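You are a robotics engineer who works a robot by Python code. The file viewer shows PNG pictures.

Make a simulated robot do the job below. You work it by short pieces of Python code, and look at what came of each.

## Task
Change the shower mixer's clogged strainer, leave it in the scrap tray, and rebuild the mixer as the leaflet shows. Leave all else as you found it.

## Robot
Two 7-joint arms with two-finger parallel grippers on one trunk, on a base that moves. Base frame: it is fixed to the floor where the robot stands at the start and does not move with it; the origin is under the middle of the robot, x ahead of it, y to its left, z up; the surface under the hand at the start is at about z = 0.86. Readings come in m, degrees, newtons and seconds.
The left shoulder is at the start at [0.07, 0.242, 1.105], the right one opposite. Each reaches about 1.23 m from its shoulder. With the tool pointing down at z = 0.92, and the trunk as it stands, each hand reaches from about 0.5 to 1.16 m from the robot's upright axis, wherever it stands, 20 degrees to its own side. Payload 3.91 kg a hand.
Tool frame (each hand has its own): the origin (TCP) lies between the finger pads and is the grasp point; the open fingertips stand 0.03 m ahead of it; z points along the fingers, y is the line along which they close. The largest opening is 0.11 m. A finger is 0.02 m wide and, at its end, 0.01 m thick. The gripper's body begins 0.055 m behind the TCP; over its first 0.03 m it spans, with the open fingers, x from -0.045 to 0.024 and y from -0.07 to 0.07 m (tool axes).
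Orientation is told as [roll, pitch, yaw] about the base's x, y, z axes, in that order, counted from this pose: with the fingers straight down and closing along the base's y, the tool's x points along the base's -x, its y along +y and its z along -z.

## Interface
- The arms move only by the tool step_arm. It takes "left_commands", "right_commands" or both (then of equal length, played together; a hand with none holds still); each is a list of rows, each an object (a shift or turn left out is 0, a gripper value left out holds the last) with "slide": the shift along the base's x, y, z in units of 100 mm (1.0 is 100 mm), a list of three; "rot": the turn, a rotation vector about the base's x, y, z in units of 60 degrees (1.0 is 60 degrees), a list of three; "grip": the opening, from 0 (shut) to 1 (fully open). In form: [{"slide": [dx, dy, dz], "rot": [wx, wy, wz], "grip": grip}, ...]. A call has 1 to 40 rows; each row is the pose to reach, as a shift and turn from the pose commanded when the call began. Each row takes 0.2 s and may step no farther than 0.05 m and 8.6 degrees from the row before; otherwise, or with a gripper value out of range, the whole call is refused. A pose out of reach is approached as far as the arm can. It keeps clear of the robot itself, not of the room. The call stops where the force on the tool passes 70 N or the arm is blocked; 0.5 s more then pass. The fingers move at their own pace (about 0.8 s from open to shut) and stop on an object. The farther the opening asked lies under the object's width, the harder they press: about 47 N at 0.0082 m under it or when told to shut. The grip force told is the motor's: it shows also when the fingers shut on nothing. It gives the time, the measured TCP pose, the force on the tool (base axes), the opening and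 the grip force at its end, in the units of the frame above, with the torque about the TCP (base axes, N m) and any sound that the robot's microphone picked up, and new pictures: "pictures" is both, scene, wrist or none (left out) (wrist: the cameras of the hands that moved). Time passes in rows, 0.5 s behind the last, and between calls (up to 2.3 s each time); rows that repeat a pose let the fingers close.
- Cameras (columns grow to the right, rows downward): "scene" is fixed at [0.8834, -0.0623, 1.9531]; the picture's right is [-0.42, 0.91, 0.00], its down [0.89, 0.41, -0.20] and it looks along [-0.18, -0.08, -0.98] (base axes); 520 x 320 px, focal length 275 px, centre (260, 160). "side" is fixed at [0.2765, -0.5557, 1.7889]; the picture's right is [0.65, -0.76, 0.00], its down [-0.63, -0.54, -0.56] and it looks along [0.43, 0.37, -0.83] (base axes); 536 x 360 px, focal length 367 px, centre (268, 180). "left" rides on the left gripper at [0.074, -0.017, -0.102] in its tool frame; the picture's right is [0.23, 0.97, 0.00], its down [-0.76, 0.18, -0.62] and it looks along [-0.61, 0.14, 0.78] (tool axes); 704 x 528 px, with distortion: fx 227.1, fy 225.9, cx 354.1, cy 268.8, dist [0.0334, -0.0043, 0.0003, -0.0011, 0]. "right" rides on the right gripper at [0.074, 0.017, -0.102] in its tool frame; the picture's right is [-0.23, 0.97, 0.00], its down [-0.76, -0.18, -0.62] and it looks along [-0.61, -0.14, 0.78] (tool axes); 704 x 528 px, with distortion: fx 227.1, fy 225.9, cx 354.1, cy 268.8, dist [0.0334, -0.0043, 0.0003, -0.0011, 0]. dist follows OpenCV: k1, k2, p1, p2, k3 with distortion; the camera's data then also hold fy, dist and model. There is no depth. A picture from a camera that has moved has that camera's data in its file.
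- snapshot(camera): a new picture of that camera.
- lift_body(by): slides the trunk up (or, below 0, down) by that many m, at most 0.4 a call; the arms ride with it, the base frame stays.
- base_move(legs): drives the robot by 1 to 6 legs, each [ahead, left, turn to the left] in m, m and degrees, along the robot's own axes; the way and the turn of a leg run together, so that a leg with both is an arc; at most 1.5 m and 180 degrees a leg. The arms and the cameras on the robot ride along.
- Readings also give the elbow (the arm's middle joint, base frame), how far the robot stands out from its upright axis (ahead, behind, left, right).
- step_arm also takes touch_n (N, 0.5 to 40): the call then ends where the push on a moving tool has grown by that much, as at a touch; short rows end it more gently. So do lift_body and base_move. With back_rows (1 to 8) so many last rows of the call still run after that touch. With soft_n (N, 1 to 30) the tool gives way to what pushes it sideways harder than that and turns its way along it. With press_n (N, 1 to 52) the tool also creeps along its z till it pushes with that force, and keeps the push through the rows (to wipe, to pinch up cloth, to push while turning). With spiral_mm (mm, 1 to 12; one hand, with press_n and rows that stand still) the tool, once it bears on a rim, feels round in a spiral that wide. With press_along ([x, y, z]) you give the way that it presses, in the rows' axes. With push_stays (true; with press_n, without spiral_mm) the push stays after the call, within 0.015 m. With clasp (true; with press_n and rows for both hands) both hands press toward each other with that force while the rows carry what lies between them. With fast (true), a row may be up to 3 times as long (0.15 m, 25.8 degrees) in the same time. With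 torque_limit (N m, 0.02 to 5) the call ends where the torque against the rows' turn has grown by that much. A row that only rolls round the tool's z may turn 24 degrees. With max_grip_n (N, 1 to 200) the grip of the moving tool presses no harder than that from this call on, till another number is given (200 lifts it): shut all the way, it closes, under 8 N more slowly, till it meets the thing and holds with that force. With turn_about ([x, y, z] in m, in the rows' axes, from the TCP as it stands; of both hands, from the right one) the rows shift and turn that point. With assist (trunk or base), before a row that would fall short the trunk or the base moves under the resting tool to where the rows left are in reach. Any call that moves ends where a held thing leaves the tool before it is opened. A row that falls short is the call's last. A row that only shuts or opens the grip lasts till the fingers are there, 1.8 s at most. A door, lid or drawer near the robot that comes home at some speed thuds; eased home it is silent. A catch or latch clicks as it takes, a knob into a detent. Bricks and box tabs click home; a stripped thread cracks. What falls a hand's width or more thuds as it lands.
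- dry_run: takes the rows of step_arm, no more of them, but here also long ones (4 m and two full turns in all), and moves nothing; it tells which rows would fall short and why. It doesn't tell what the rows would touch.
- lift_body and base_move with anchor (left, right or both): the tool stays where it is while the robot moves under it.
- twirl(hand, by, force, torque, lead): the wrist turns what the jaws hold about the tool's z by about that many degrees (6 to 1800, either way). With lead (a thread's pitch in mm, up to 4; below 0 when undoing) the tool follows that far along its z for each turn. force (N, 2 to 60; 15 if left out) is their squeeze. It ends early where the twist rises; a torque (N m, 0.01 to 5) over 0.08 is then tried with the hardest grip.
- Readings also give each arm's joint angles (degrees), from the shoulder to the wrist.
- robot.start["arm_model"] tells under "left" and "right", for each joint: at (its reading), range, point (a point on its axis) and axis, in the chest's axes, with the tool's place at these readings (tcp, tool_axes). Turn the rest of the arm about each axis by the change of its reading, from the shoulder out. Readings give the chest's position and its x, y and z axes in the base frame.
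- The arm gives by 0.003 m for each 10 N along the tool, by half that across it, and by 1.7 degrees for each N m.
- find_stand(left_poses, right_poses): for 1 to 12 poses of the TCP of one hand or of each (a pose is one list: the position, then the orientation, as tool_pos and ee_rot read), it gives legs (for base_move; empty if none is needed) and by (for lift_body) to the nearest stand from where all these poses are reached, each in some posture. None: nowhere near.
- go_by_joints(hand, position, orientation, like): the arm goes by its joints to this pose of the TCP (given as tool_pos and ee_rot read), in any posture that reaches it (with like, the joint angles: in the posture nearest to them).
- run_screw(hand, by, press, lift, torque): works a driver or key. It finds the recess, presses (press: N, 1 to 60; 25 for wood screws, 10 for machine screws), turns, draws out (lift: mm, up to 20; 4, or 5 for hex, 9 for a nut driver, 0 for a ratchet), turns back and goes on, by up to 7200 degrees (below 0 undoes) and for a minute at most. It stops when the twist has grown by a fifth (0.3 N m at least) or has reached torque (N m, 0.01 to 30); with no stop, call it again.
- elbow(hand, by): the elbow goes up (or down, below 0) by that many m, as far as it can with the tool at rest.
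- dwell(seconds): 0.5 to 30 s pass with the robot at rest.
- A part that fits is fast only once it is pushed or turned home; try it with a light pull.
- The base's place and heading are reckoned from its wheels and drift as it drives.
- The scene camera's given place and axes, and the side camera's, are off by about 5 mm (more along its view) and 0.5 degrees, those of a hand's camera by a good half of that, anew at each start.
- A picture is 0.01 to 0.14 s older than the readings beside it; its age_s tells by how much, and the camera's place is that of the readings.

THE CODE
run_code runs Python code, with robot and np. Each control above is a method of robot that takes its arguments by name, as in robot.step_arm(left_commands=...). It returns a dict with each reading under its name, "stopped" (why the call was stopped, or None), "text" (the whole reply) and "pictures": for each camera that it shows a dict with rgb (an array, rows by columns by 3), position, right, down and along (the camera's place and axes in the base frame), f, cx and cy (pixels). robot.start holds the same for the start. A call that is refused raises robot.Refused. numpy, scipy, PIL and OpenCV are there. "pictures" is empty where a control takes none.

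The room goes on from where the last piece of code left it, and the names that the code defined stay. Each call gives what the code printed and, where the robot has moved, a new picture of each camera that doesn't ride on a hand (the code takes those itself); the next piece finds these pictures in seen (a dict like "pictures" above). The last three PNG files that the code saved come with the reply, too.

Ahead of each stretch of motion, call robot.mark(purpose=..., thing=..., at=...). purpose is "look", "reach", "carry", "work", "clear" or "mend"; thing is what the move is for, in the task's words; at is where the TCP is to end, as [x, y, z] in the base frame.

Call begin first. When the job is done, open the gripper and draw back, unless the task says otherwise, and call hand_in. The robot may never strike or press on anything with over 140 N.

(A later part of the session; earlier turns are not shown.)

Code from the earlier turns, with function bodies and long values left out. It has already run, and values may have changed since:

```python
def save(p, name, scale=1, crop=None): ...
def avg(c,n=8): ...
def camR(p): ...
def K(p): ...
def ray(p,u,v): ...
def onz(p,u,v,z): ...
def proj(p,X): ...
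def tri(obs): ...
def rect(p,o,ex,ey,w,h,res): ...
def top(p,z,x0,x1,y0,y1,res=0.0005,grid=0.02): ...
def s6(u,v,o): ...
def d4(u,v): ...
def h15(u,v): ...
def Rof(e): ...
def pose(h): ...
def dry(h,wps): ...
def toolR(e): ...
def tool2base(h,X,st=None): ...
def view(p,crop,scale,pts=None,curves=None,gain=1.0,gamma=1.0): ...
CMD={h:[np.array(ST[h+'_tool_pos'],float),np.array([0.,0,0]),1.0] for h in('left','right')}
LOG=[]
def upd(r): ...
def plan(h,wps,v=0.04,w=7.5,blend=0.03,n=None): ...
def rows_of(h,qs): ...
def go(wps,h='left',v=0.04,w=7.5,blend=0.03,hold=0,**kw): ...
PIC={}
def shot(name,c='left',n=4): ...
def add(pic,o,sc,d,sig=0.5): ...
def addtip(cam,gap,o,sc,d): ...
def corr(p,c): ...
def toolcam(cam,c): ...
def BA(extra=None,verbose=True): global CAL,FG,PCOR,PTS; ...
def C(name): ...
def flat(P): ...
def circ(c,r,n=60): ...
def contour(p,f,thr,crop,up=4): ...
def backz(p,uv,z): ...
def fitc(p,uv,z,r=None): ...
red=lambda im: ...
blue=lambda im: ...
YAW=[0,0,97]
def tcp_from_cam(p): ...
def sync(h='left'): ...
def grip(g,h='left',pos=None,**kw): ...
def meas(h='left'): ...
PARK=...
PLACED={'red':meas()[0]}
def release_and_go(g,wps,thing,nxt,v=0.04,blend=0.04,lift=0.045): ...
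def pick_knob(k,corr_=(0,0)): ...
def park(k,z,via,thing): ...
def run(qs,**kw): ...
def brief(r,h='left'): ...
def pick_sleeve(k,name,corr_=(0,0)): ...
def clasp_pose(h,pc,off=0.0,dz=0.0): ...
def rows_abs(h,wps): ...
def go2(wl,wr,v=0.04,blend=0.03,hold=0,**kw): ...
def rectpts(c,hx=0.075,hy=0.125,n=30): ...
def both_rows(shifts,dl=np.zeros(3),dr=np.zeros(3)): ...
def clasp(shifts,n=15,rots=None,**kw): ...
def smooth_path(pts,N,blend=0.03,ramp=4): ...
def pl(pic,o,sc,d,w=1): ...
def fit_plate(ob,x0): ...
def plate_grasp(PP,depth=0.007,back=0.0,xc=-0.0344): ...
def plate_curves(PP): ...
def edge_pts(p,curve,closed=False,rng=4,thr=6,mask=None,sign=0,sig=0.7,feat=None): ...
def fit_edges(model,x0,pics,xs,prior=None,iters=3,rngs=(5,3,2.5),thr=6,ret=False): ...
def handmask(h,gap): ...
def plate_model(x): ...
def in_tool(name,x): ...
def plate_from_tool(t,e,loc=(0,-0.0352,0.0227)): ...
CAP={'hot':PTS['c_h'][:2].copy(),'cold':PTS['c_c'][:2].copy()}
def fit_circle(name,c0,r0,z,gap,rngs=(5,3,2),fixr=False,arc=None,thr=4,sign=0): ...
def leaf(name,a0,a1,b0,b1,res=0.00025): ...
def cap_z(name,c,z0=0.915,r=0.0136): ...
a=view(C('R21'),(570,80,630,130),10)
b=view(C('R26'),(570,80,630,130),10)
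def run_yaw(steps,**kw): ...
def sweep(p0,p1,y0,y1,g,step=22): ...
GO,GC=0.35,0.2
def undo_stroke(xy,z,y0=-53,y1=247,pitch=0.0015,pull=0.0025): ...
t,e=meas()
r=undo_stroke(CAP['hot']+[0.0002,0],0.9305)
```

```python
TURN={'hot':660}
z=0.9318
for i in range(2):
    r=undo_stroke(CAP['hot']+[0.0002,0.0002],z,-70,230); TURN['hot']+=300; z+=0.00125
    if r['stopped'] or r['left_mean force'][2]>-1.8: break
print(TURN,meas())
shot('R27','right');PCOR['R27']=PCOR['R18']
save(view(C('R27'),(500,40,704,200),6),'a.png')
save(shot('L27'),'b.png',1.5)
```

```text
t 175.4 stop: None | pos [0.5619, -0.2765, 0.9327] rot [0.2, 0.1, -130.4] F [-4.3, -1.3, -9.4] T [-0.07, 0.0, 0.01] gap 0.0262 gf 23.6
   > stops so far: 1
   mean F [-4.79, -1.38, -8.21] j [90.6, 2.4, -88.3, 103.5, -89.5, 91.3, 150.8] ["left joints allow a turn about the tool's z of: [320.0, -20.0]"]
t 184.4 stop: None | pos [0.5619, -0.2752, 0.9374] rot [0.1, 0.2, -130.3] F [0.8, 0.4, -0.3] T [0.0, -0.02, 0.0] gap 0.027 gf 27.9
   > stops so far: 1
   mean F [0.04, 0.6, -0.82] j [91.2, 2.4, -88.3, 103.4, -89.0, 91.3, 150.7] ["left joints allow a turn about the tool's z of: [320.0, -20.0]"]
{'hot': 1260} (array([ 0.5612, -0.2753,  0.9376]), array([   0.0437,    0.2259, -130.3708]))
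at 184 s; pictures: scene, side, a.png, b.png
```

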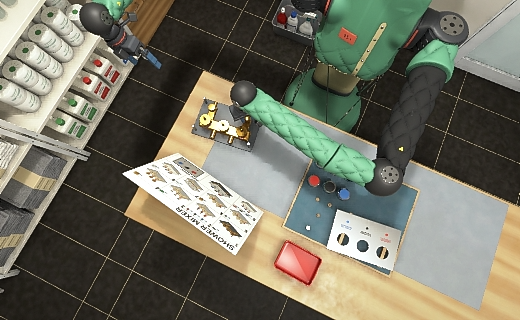

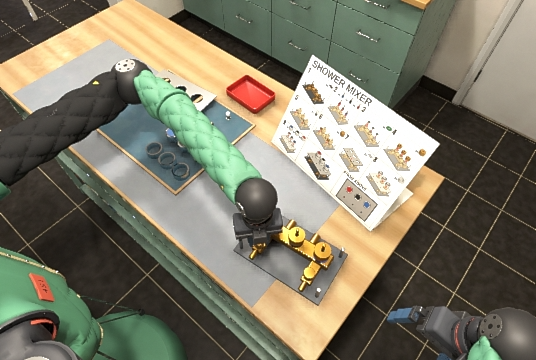

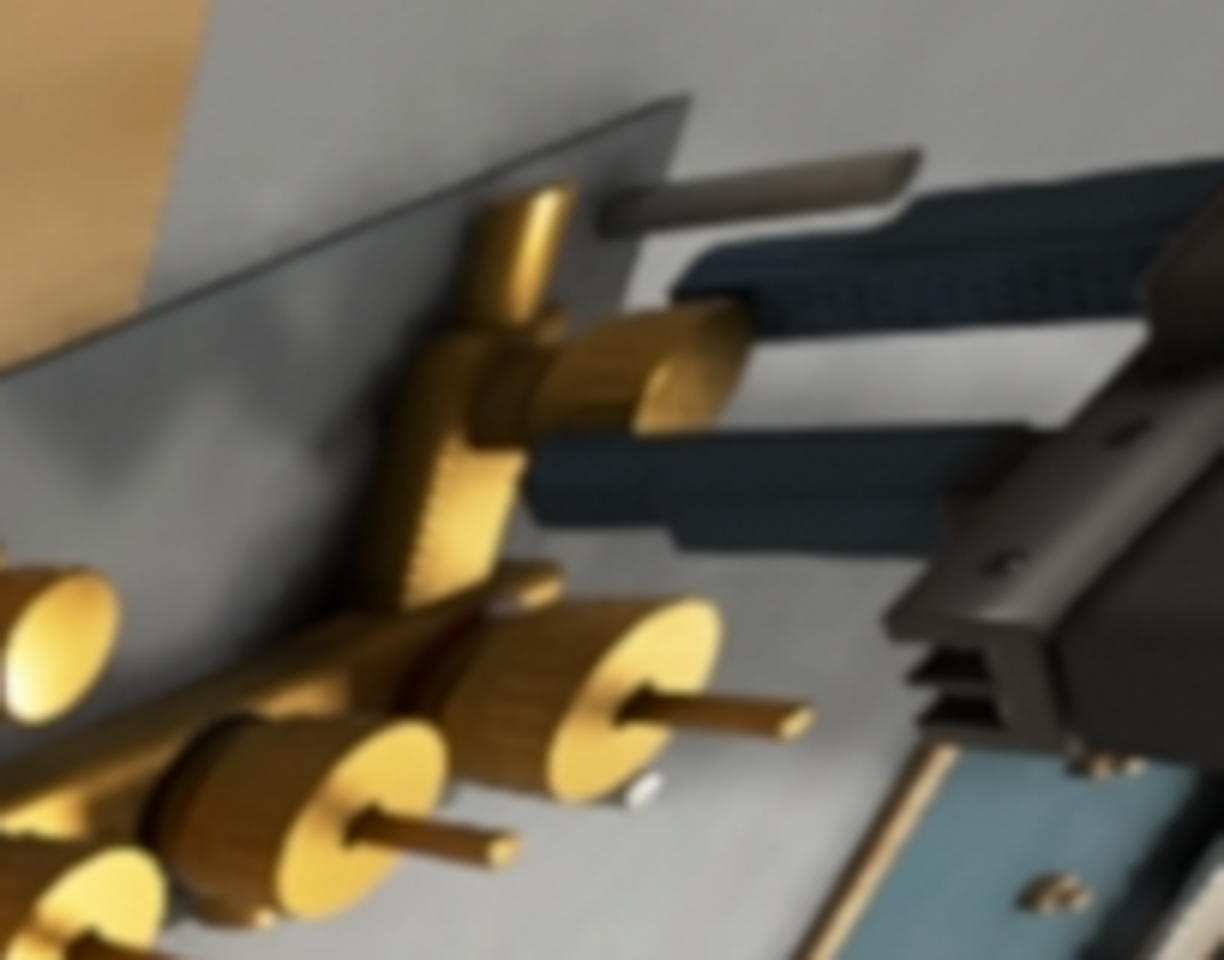

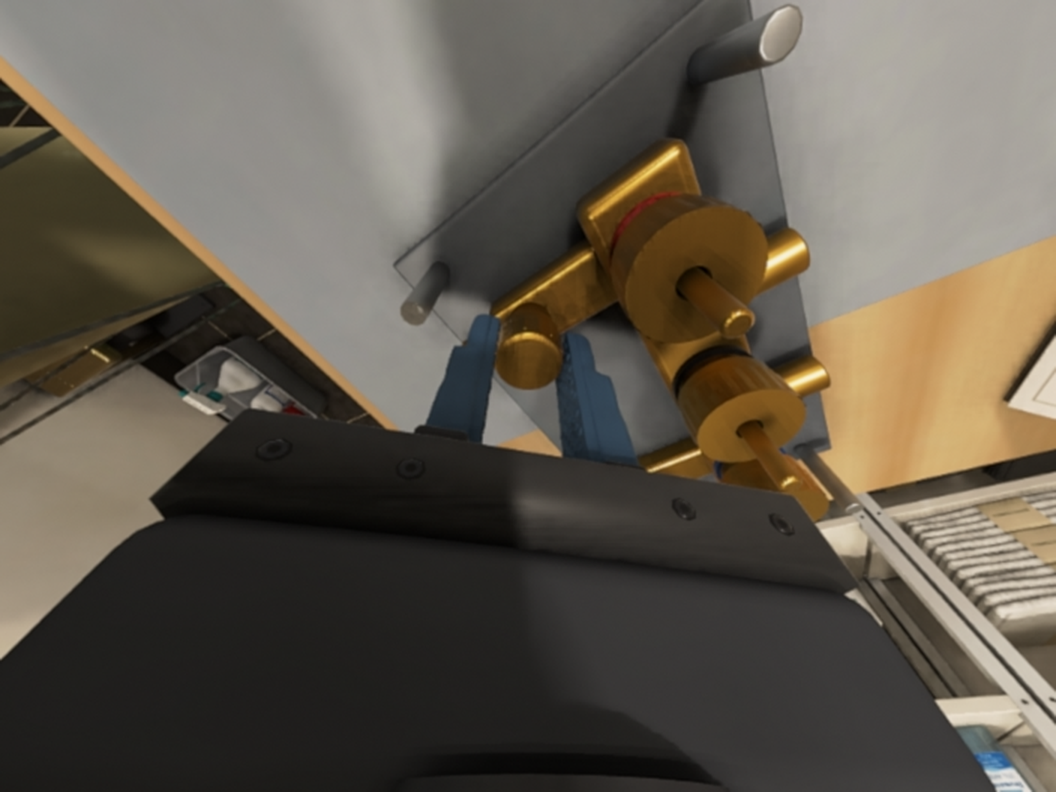

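```python
p=CMD['left'][0].copy(); y=CMD['left'][1][2]
CAPFREE={'hot':meas()}
robot.mark(purpose='carry',thing='strainer cap at HOT, lift off',at=[*p[:2],0.975])
r=run_yaw([(p+[0,0,dz],y,GC) for dz in(0.004,0.01,0.017,0.024)],touch_n=6)
assert not r['stopped']
r=run_yaw(sweep(CMD['left'][0],np.r_[p[:2],0.978],y,97,GC))
shot('L28',n=8);shot('R28','right',8);PCOR['R28']=PCOR['R18'];shot('D28','side',8)
save(view(C('L28'),(290,130,420,280),8,gamma=0.8),'a.png')
save(view(C('R28'),(550,60,680,150),9,gamma=0.8),'b.png')
save(view(C('L5'),(0,180,100,250),9),'c.png')
```

```text
t 186.0 stop: None | pos [0.5608, -0.2757, 0.9624] rot [0.0, 0.1, -130.3] F [1.5, -0.7, -0.6] T [0.0, 0.05, -0.02] gap 0.027 gf 27.7
   > stops so far: 1
   mean F None j [92.6, 2.4, -86.8, 103.3, -87.3, 92.5, 150.7] ["left joints allow a turn about the tool's z of: [320.0, -20.0]"]
Traceback (most recent call last):
  File "code58", line 7, in <module>
    r=run_yaw(sweep(CMD['left'][0],np.r_[p[:2],0.978],y,97,GC))
  File "code56", line 6, in run_yaw
    r=robot.step_arm(left_commands=rows,**kw); upd(r); LOG.append({k:v for k,v in r.items() if k!='pictures'})
Refused: row 1 steps farther than a row can; nothing moved
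at 186 s; pictures: scene, side
```

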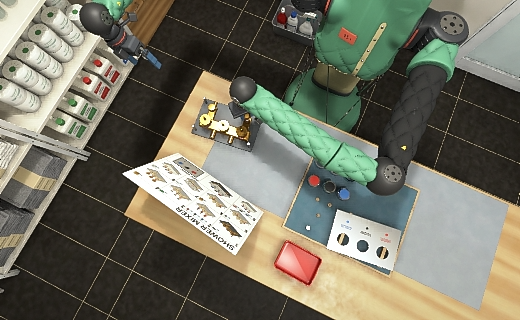

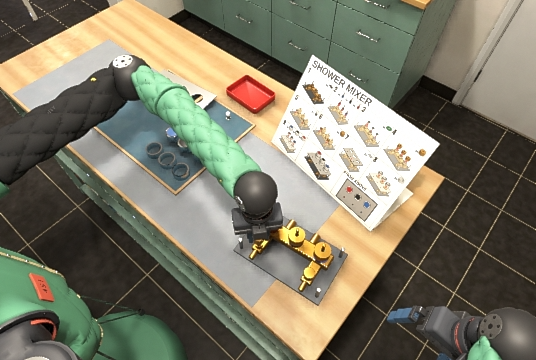

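```python
shot('L28',n=8);shot('R28','right',8);PCOR['R28']=PCOR['R18'];shot('D28','side',8)
save(view(C('L28'),(290,130,420,280),8,gamma=0.8),'a.png')
save(view(C('R28'),(550,60,680,150),9,gamma=0.8),'b.png')
save(view(C('L5'),(0,180,100,250),9),'c.png')
```

```text
at 186 s; pictures: a.png, b.png, c.png
```

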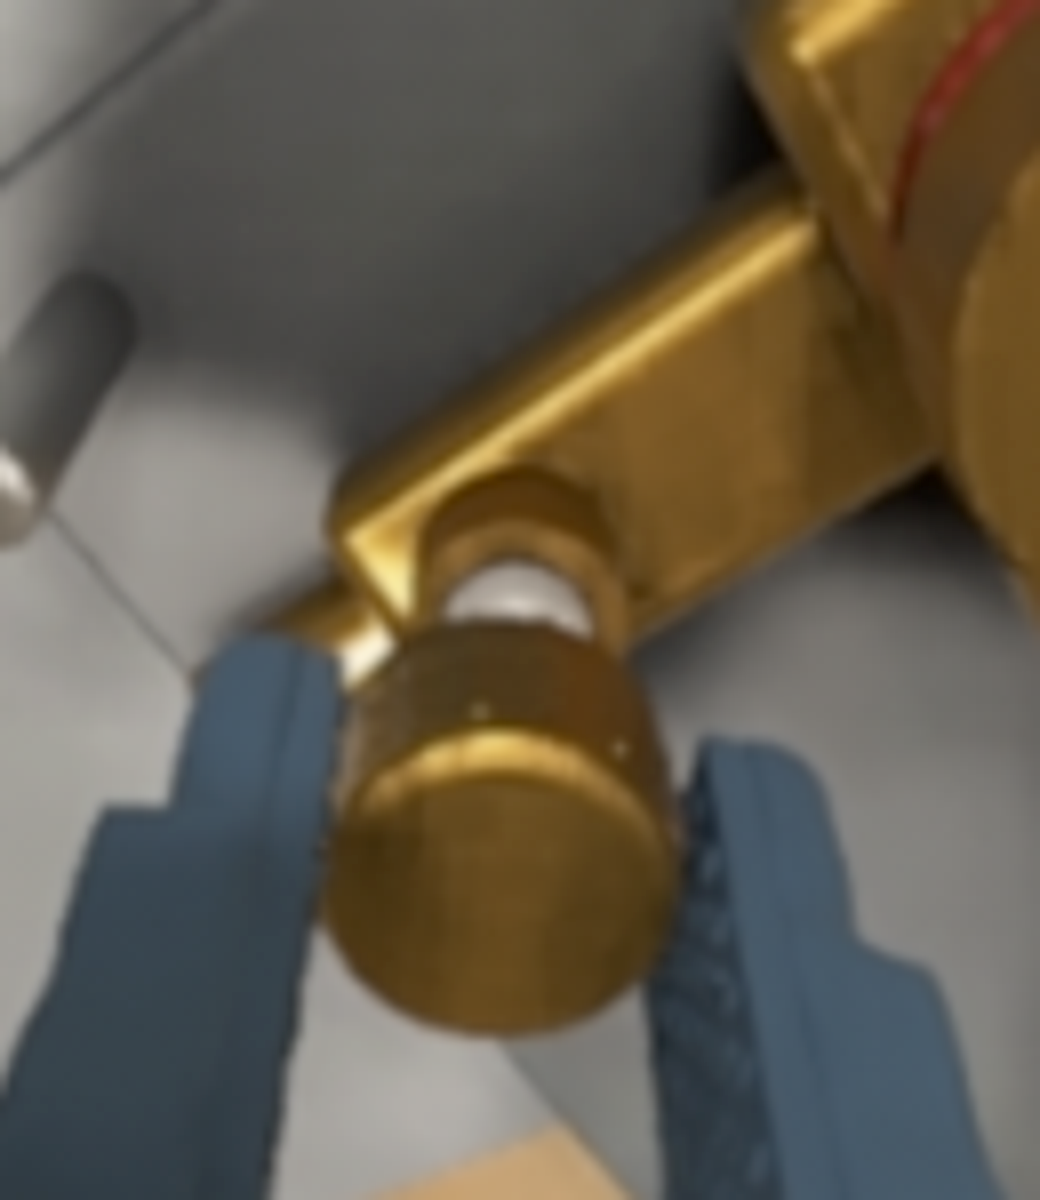

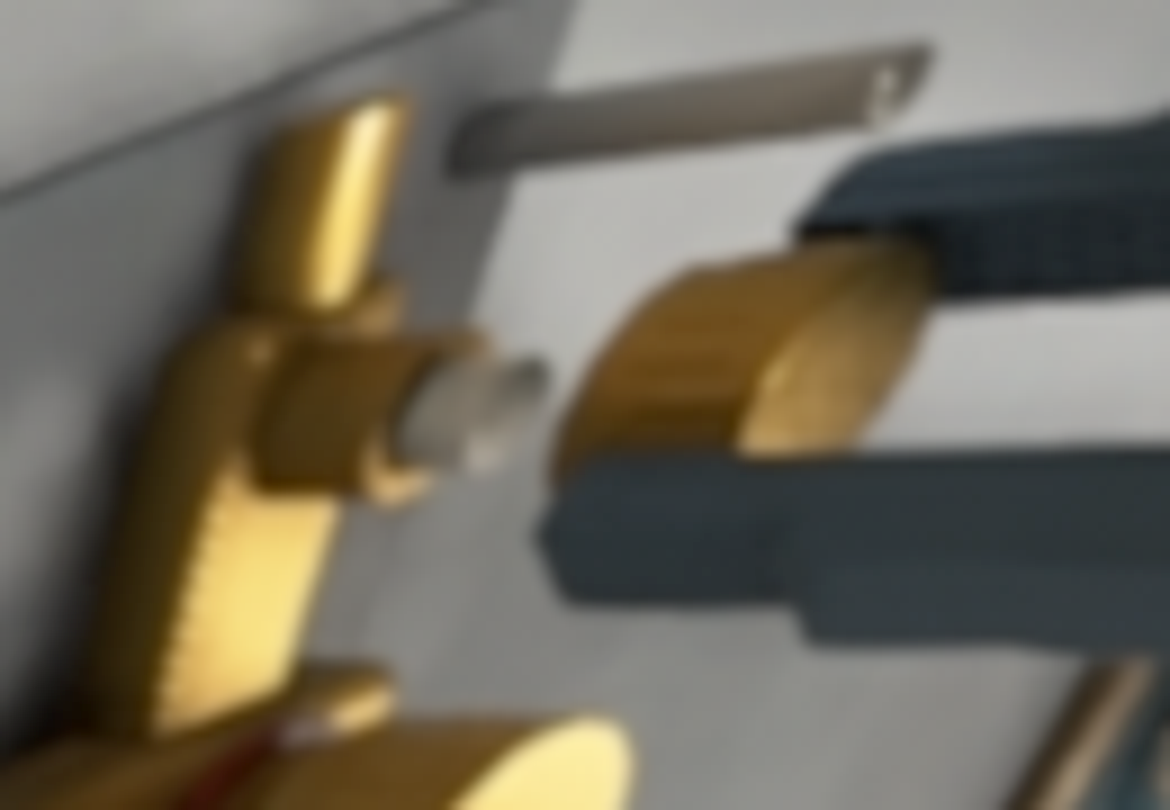

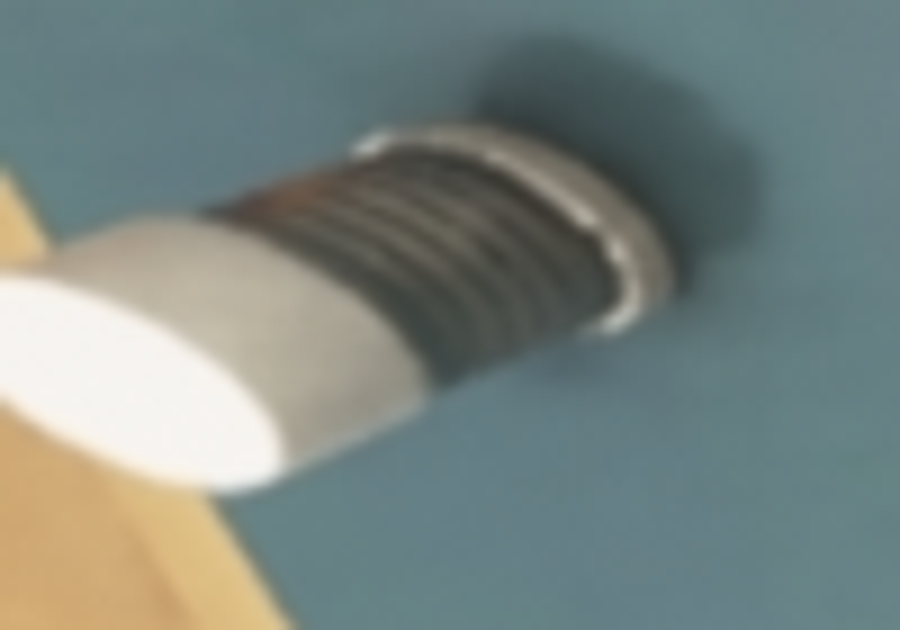

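```python
PARK['c_hot']=np.array([0.745,0.058]); PARK['c_cold']=np.array([0.795,0.062])
p=CMD['left'][0].copy()
robot.mark(purpose='carry',thing='strainer cap from HOT to the mat',at=[*PARK['c_hot'],0.905])
# cap's top lies about 0.016 under the TCP, its rim about 0.037
q=plan('left',[([p[0],p[1]+0.01,0.995],[0,0,215]),([0.62,-0.13,1.0],[0,0,160]),([*PARK['c_hot'],0.96],[0,0,100]),([*PARK['c_hot'],0.913],YAW)],0.04,8.2,0.03)
print(len(q))
r=run({'left':q})
r=go([([*PARK['c_hot'],0.896],)],v=0.003,touch_n=3)
PLACED['c_hot']=meas()[0]; print(PLACED['c_hot'])
shot('P_c_hot');shot('R29','right',8);PCOR['R29']=PCOR['R18'];shot('D29','side',8)
save(view(C('R29'),(550,60,650,140),10),'a.png')
save(view(C('D29'),(240,220,290,265),18),'b.png')
save(PIC['P_c_hot'],'c.png',1.5)
```

```text
19
t 190.3 stop: None | pos [0.7462, 0.0568, 0.9125] rot [0.3, 0.0, 96.6] F [0.5, 0.3, -1.4] T [0.0, -0.07, -0.03] gap 0.027 gf 27.4
   > stops so far: 1
t 192.0 stop: stopped in row 6 (left hand): the force on the tool changed by as much as was asked; the commanded pose now lies on the row's line, as far along as the tool got | pos [0.7437, 0.0571, 0.9049] rot [0.3, 0.3, 96.7] F [-0.2, -0.7, 1.4] T [-0.01, 0.0, 0.0] gap 0.027 gf 27.3
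   > stops so far: 1
[0.7432 0.0574 0.9051]
at 192 s; pictures: scene, side, a.png, b.png, c.png
```

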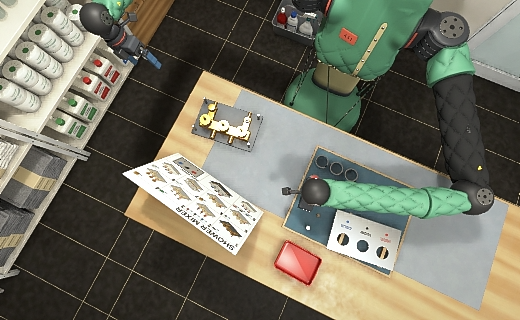

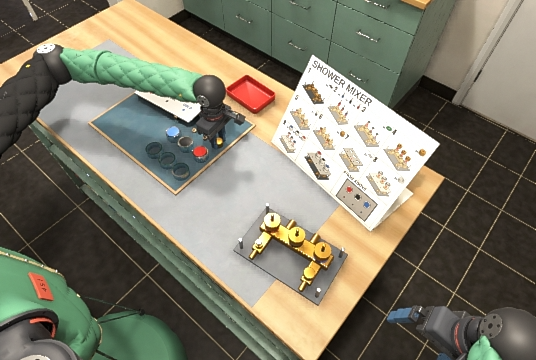

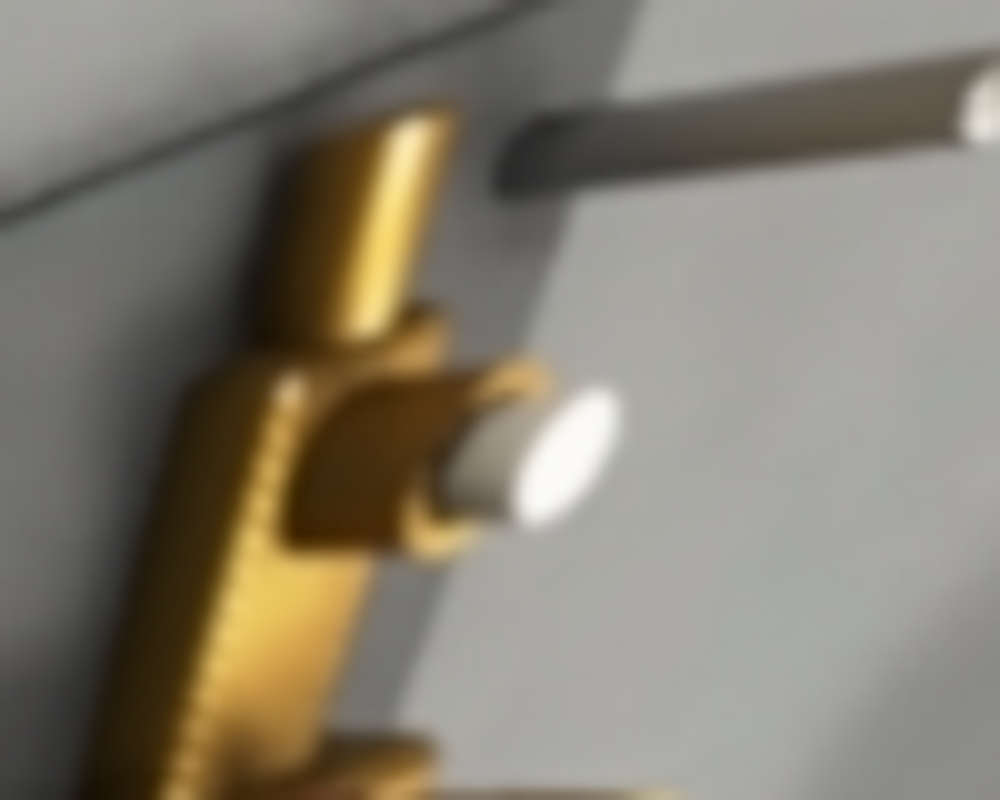

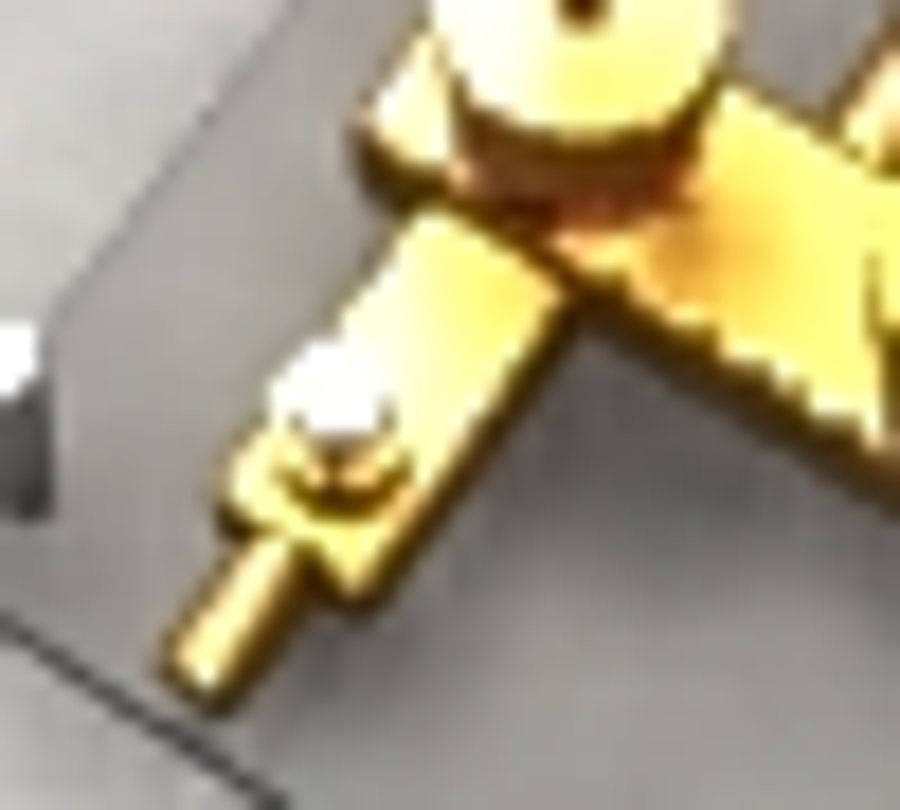

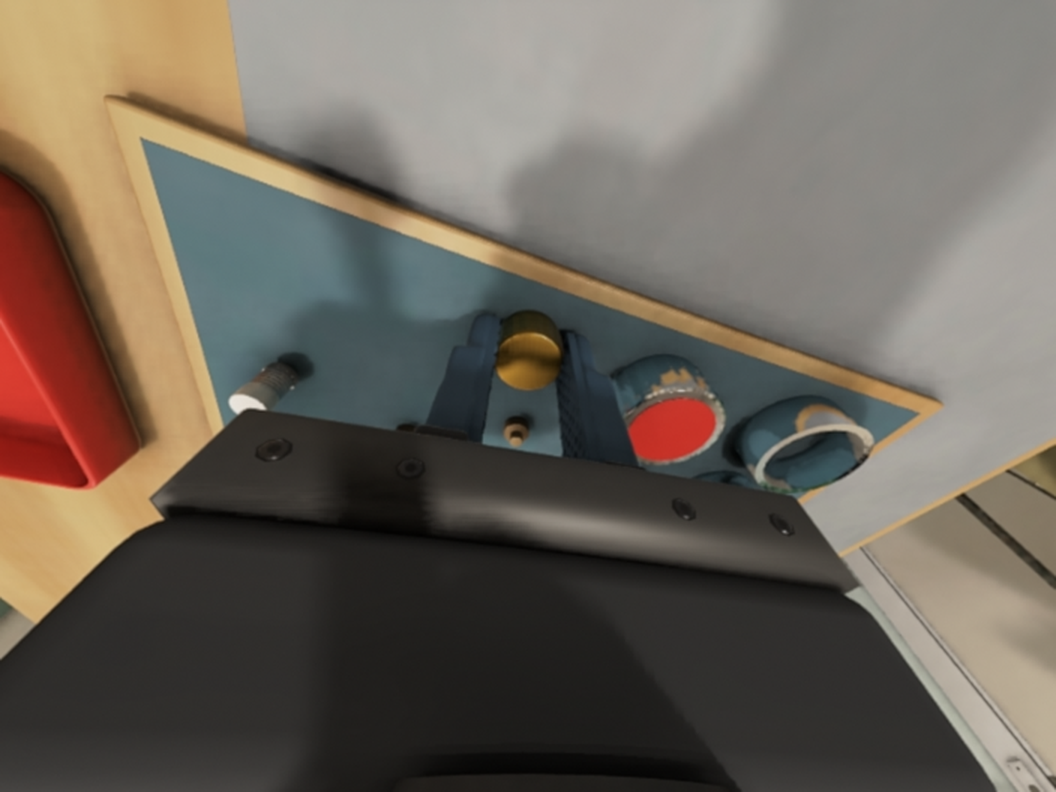

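```python
c=CAP['hot']
def m1(x): return [(circ([c[0]+x[2],c[1],x[0]],x[1],48),True,0)]
xs=fit_edges(m1,[0.911,0.0072,0],[(C('R29'),None)],[.001]*3,prior=[.01,.003,.0005],rngs=(2,1.5,1.5),thr=3); print(xs)
cv=[circ([c[0]+xs[2],c[1],xs[0]],xs[1],24),circ([c[0]+xs[2],c[1],0.9015],0.0105,30),circ([c[0]+xs[2],c[1],0.888],0.0105,30)]
save(view(C('R29'),(550,60,650,140),10,curves=cv),'a.png')
# new strainer
def m2(x): return [(circ(x[:3],x[3],48),True,0)]
xn=fit_edges(m2,[*PTS['ns'],0.0072],[(C('L5'),None),(C('L16'),None),(C('P_c_hot'),handmask('left',0.027)),(C('R16'),None),(C('left0'),None)],[.001]*4,prior=[.01]*4,rngs=(4,3,2),thr=6); print(xn)
cv=[circ(xn[:3],xn[3],24),circ(xn[:3]-[0,0,0.009],xn[3],24),circ([xn[0],xn[1],0.8675],xn[3],24)]
save(np.hstack([view(C('L5'),(0,180,90,250),7,curves=cv),view(C('P_c_hot'),(135,220,225,290),7,curves=cv)]),'b.png')
save(view(C('L16'),(160,25,240,90),10,curves=cv),'c.png')
```

```text
edges 51 med res 0.18 px
[ 0.912   0.007  -0.0003]
  edges 136 med res 0.17 px
[0.8481 0.1158 0.8917 0.0071]
at 192 s; pictures: a.png, b.png, c.png
```

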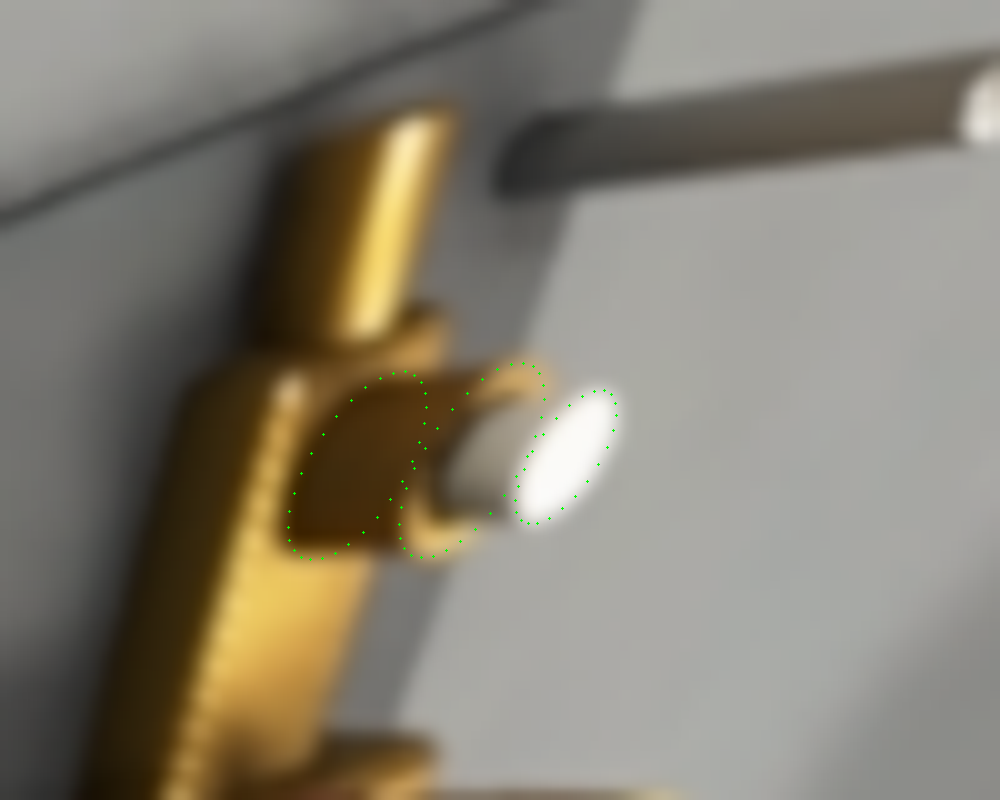

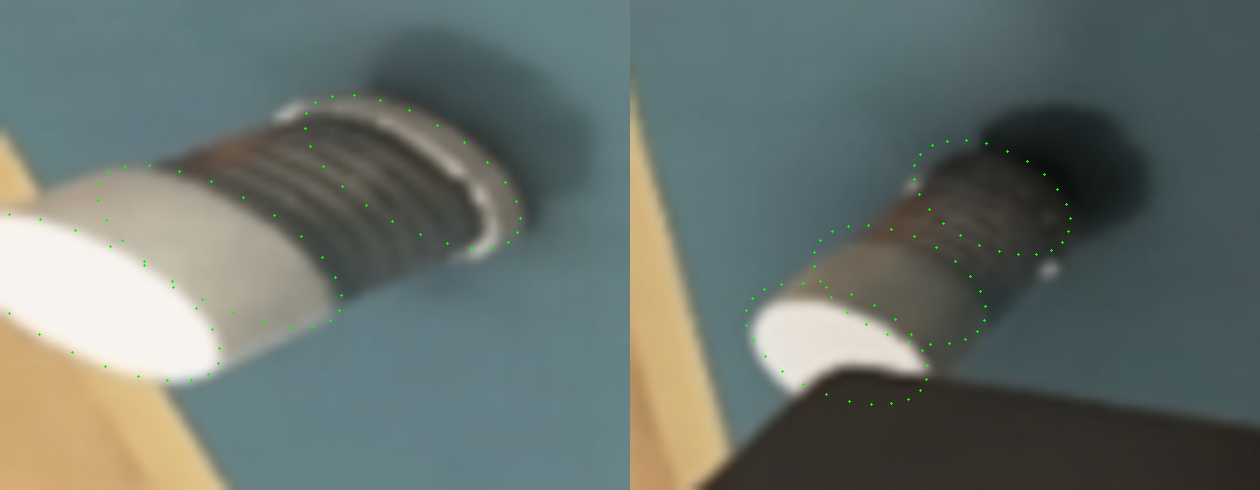

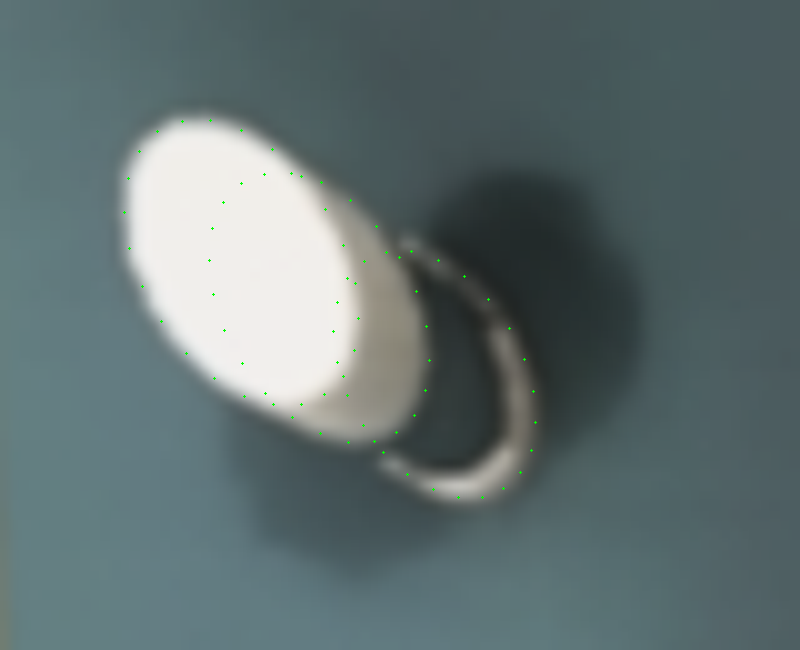

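```python
NS=xn[:3].copy()
r=release_and_go(0.38,[([0.59,-0.15,0.99],YAW,0.3),([*CAP['hot'],0.99],),([*CAP['hot'],0.9355],)],'strainer cap from HOT','strainer at HOT',lift=0.05,blend=0.025)
print(meas())
shot('L30'); t,e_=tcp_from_cam(PIC['L30'])
xc=fit_circle('L30',CAP['hot'],0.007,0.912,0.033,rngs=(3,2,2),fixr=True,sign=0,thr=8); print(xc,t,xc[:2]-t[:2])
save(view(C('L30'),(290,160,420,280),8,curves=[circ([*xc[:2],0.912],xc[2],30),circ([*xc[:2],0.902],0.0105,30)]),'a.png')
```

```text
t 192.7 stop: None | pos [0.7435, 0.0576, 0.9049] rot [0.3, 0.2, 96.7] F [-0.2, -0.2, 0.1] T [0.0, 0.0, 0.0] gap 0.042 gf 0.0
   > stops so far: 1
t 196.7 stop: None | pos [0.5601, -0.2752, 0.9333] rot [0.2, 0.0, 96.7] F [-0.3, 0.3, -0.1] T [0.03, 0.02, 0.02] gap 0.0328 gf 0.0
   > stops so far: 1
(array([ 0.5608, -0.2756,  0.9335]), array([ 0.1542, -0.0651, 96.7975]))
  edges 75 med res 0.06 px
[ 0.5629 -0.2762  0.0069] [ 0.5616 -0.276   0.9337] [ 0.0013 -0.0001]
at 197 s; pictures: scene, side, a.png
```

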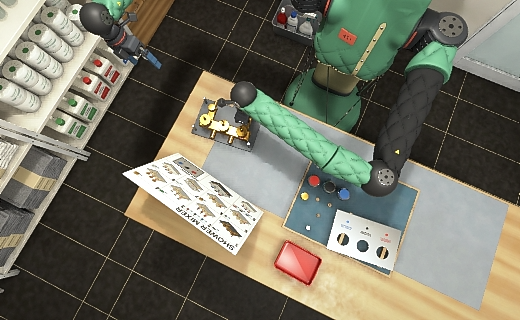

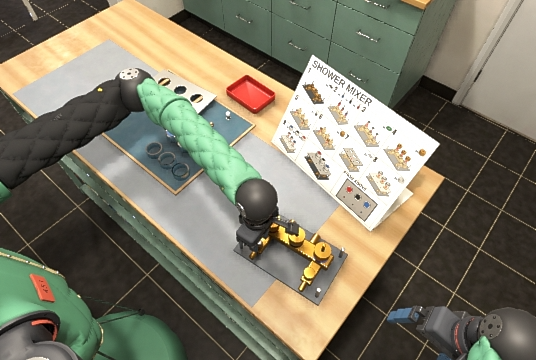

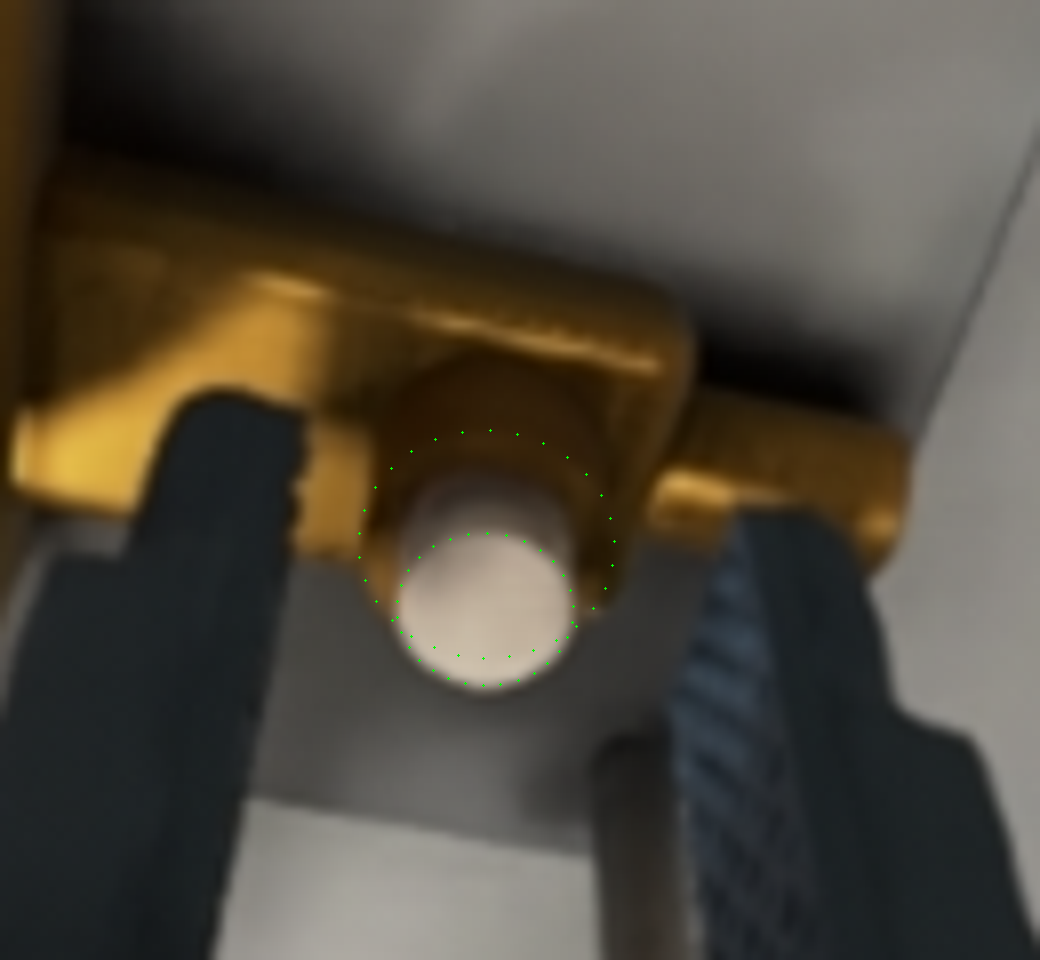

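```python
p=CMD['left'][0]+[0.0013,0,0.0015]
r=grip(0.0,pos=p,max_grip_n=10)
print(meas())
assert 0.011<r['left_finger_gap']<0.0165
robot.mark(purpose='work',thing='strainer at HOT, lift to see its mesh',at=(p+[0,0,0.01]).tolist())
r=go([(p+[0,0,0.010],)],v=0.004,touch_n=5)
print(meas())
shot('L31',n=8);shot('R31','right',8);PCOR['R31']=PCOR['R18']
save(view(C('L31'),(310,170,400,260),11,gamma=0.6),'a.png')
save(view(C('R31'),(560,70,650,140),12,gamma=0.7),'b.png')
```

```text
t 198.7 stop: None | pos [0.5631, -0.2739, 0.9356] rot [0.4, -0.1, 96.7] F [-0.4, -0.9, 0.8] T [-0.04, 0.03, -0.03] gap 0.0131 gf 6.4
   > stops so far: 1
(array([ 0.563 , -0.2742,  0.936 ]), array([ 0.406 , -0.0779, 96.8066]))
t 199.9 stop: None | pos [0.5636, -0.2742, 0.9443] rot [0.5, -0.1, 96.7] F [-1.0, 0.3, 0.7] T [0.03, 0.1, 0.01] gap 0.0132 gf 6.8
   > stops so far: 1
(array([ 0.5638, -0.2744,  0.9448]), array([ 0.6086, -0.0431, 96.6821]))
at 200 s; pictures: scene, side, a.png, b.png
```

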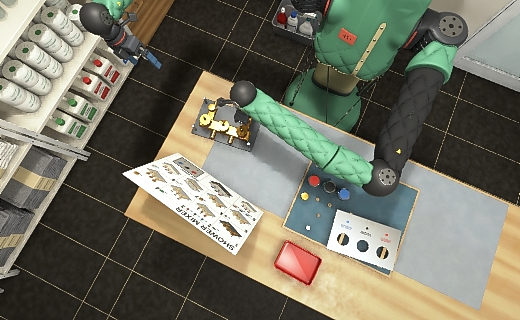

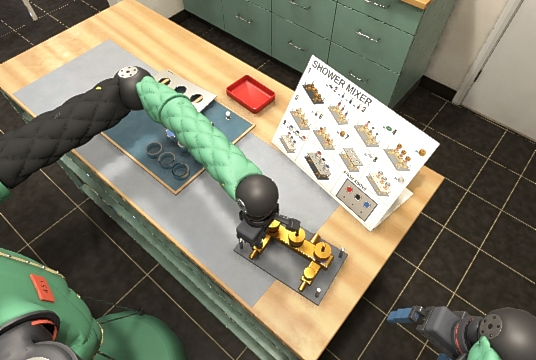

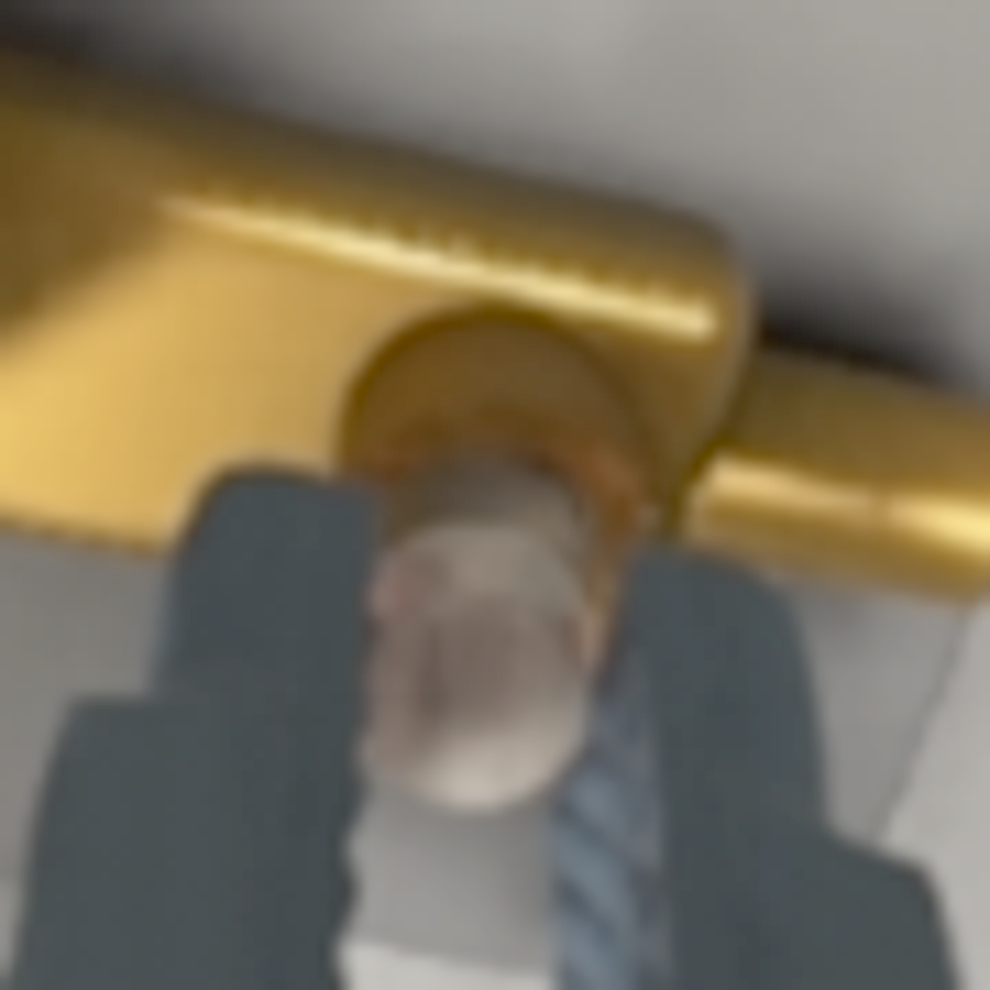

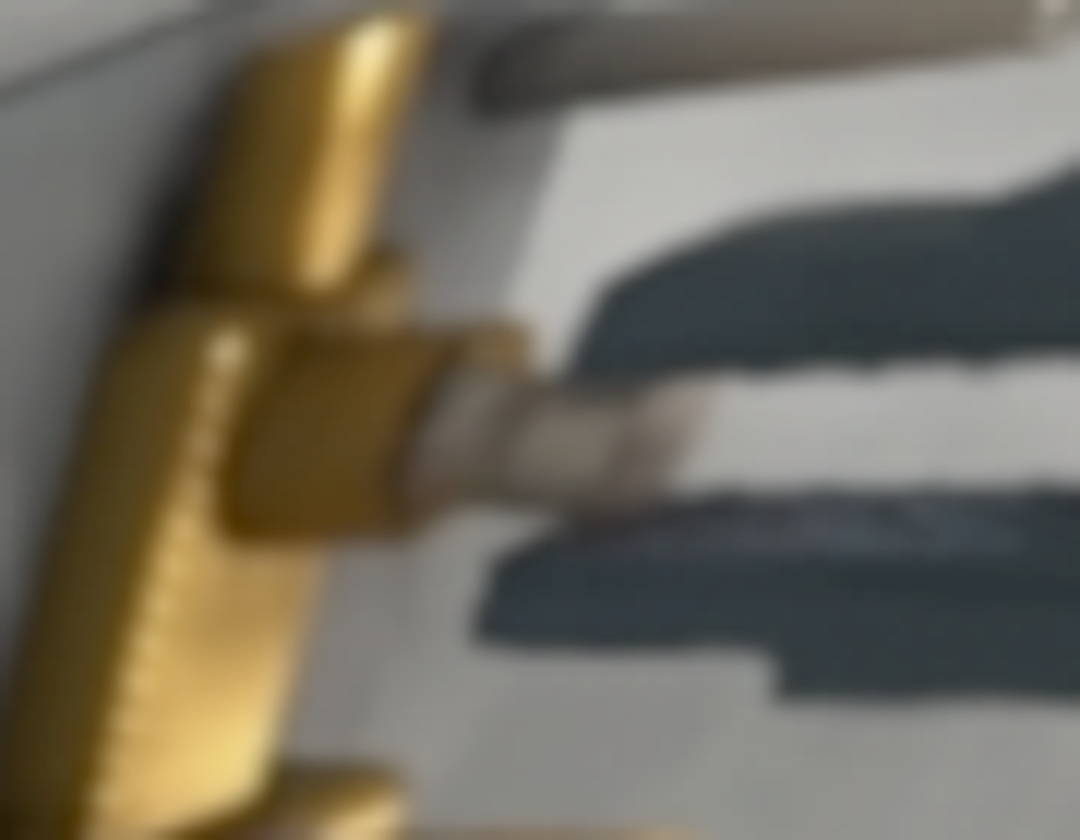

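```python
p=CMD['left'][0].copy()
robot.mark(purpose='carry',thing='strainer at HOT, back into its bore',at=(p-[0,0,0.01]).tolist())
r=go([(p-[0,0,0.0125],)],v=0.004,touch_n=2.5)
print(meas())
CAP['cold']=np.array([0.5803,-0.4243])
r=release_and_go(0.36,[([*CAP['cold'],0.985],),([*CAP['cold'],0.955],)],'strainer at HOT','strainer cap at COLD',lift=0.045,blend=0.025)
shot('L32'); t,e_=tcp_from_cam(PIC['L32'])
xc=fit_circle('L32',CAP['cold'],0.0136,0.915,0.04,rngs=(3,2,2)); print(xc,t,xc[:2]-t[:2],meas())
shot('R32','right',8);PCOR['R32']=PCOR['R18']
print(fit_edges(m1,[0.911,0.007,0],[(C('R32'),None)],[.001]*3,prior=[.01,.0001,.0005],rngs=(2,1.5,1.5),thr=3))
save(view(C('L32'),(230,80,470,300),5,curves=[circ([*xc[:2],0.915],xc[2],40)]),'a.png')
save(view(C('R32'),(440,50,650,230),6),'b.png')
```

```text
t 201.5 stop: stopped in row 5 (left hand): the force on the tool changed by as much as was asked; the commanded pose now lies on the row's line, as far along as the tool got | pos [0.5642, -0.2736, 0.9355] rot [0.5, -0.1, 96.7] F [-1.5, 1.0, -0.9] T [0.01, 0.1, -0.02] gap 0.0132 gf 5.9
   > stops so far: 1
(array([ 0.5636, -0.274 ,  0.9351]), array([ 0.462 , -0.1585, 96.7335]))
t 202.3 stop: None | pos [0.5639, -0.2743, 0.936] rot [0.4, 0.3, 96.7] F [-0.8, 0.1, 0.5] T [0.01, -0.03, 0.03] gap 0.0392 gf 0.1
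   > stops so far: 1
t 204.3 stop: None | pos [0.5788, -0.4237, 0.9544] rot [0.4, 0.3, 96.7] F [0.2, -1.0, -0.1] T [0.02, -0.02, -0.01] gap 0.0392 gf 0.2
   > stops so far: 1
  edges 58 med res 0.11 px
[ 0.5807 -0.4241  0.0135] [ 0.5794 -0.4241  0.9547] [ 0.0014 -0.0001] (array([ 0.5791, -0.4239,  0.9545]), array([ 0.4095,  0.1998, 96.6263]))
  edges 18 med res 0.16 px
[ 0.9088  0.007  -0.0011]
at 204 s; pictures: scene, side, a.png, b.png
```

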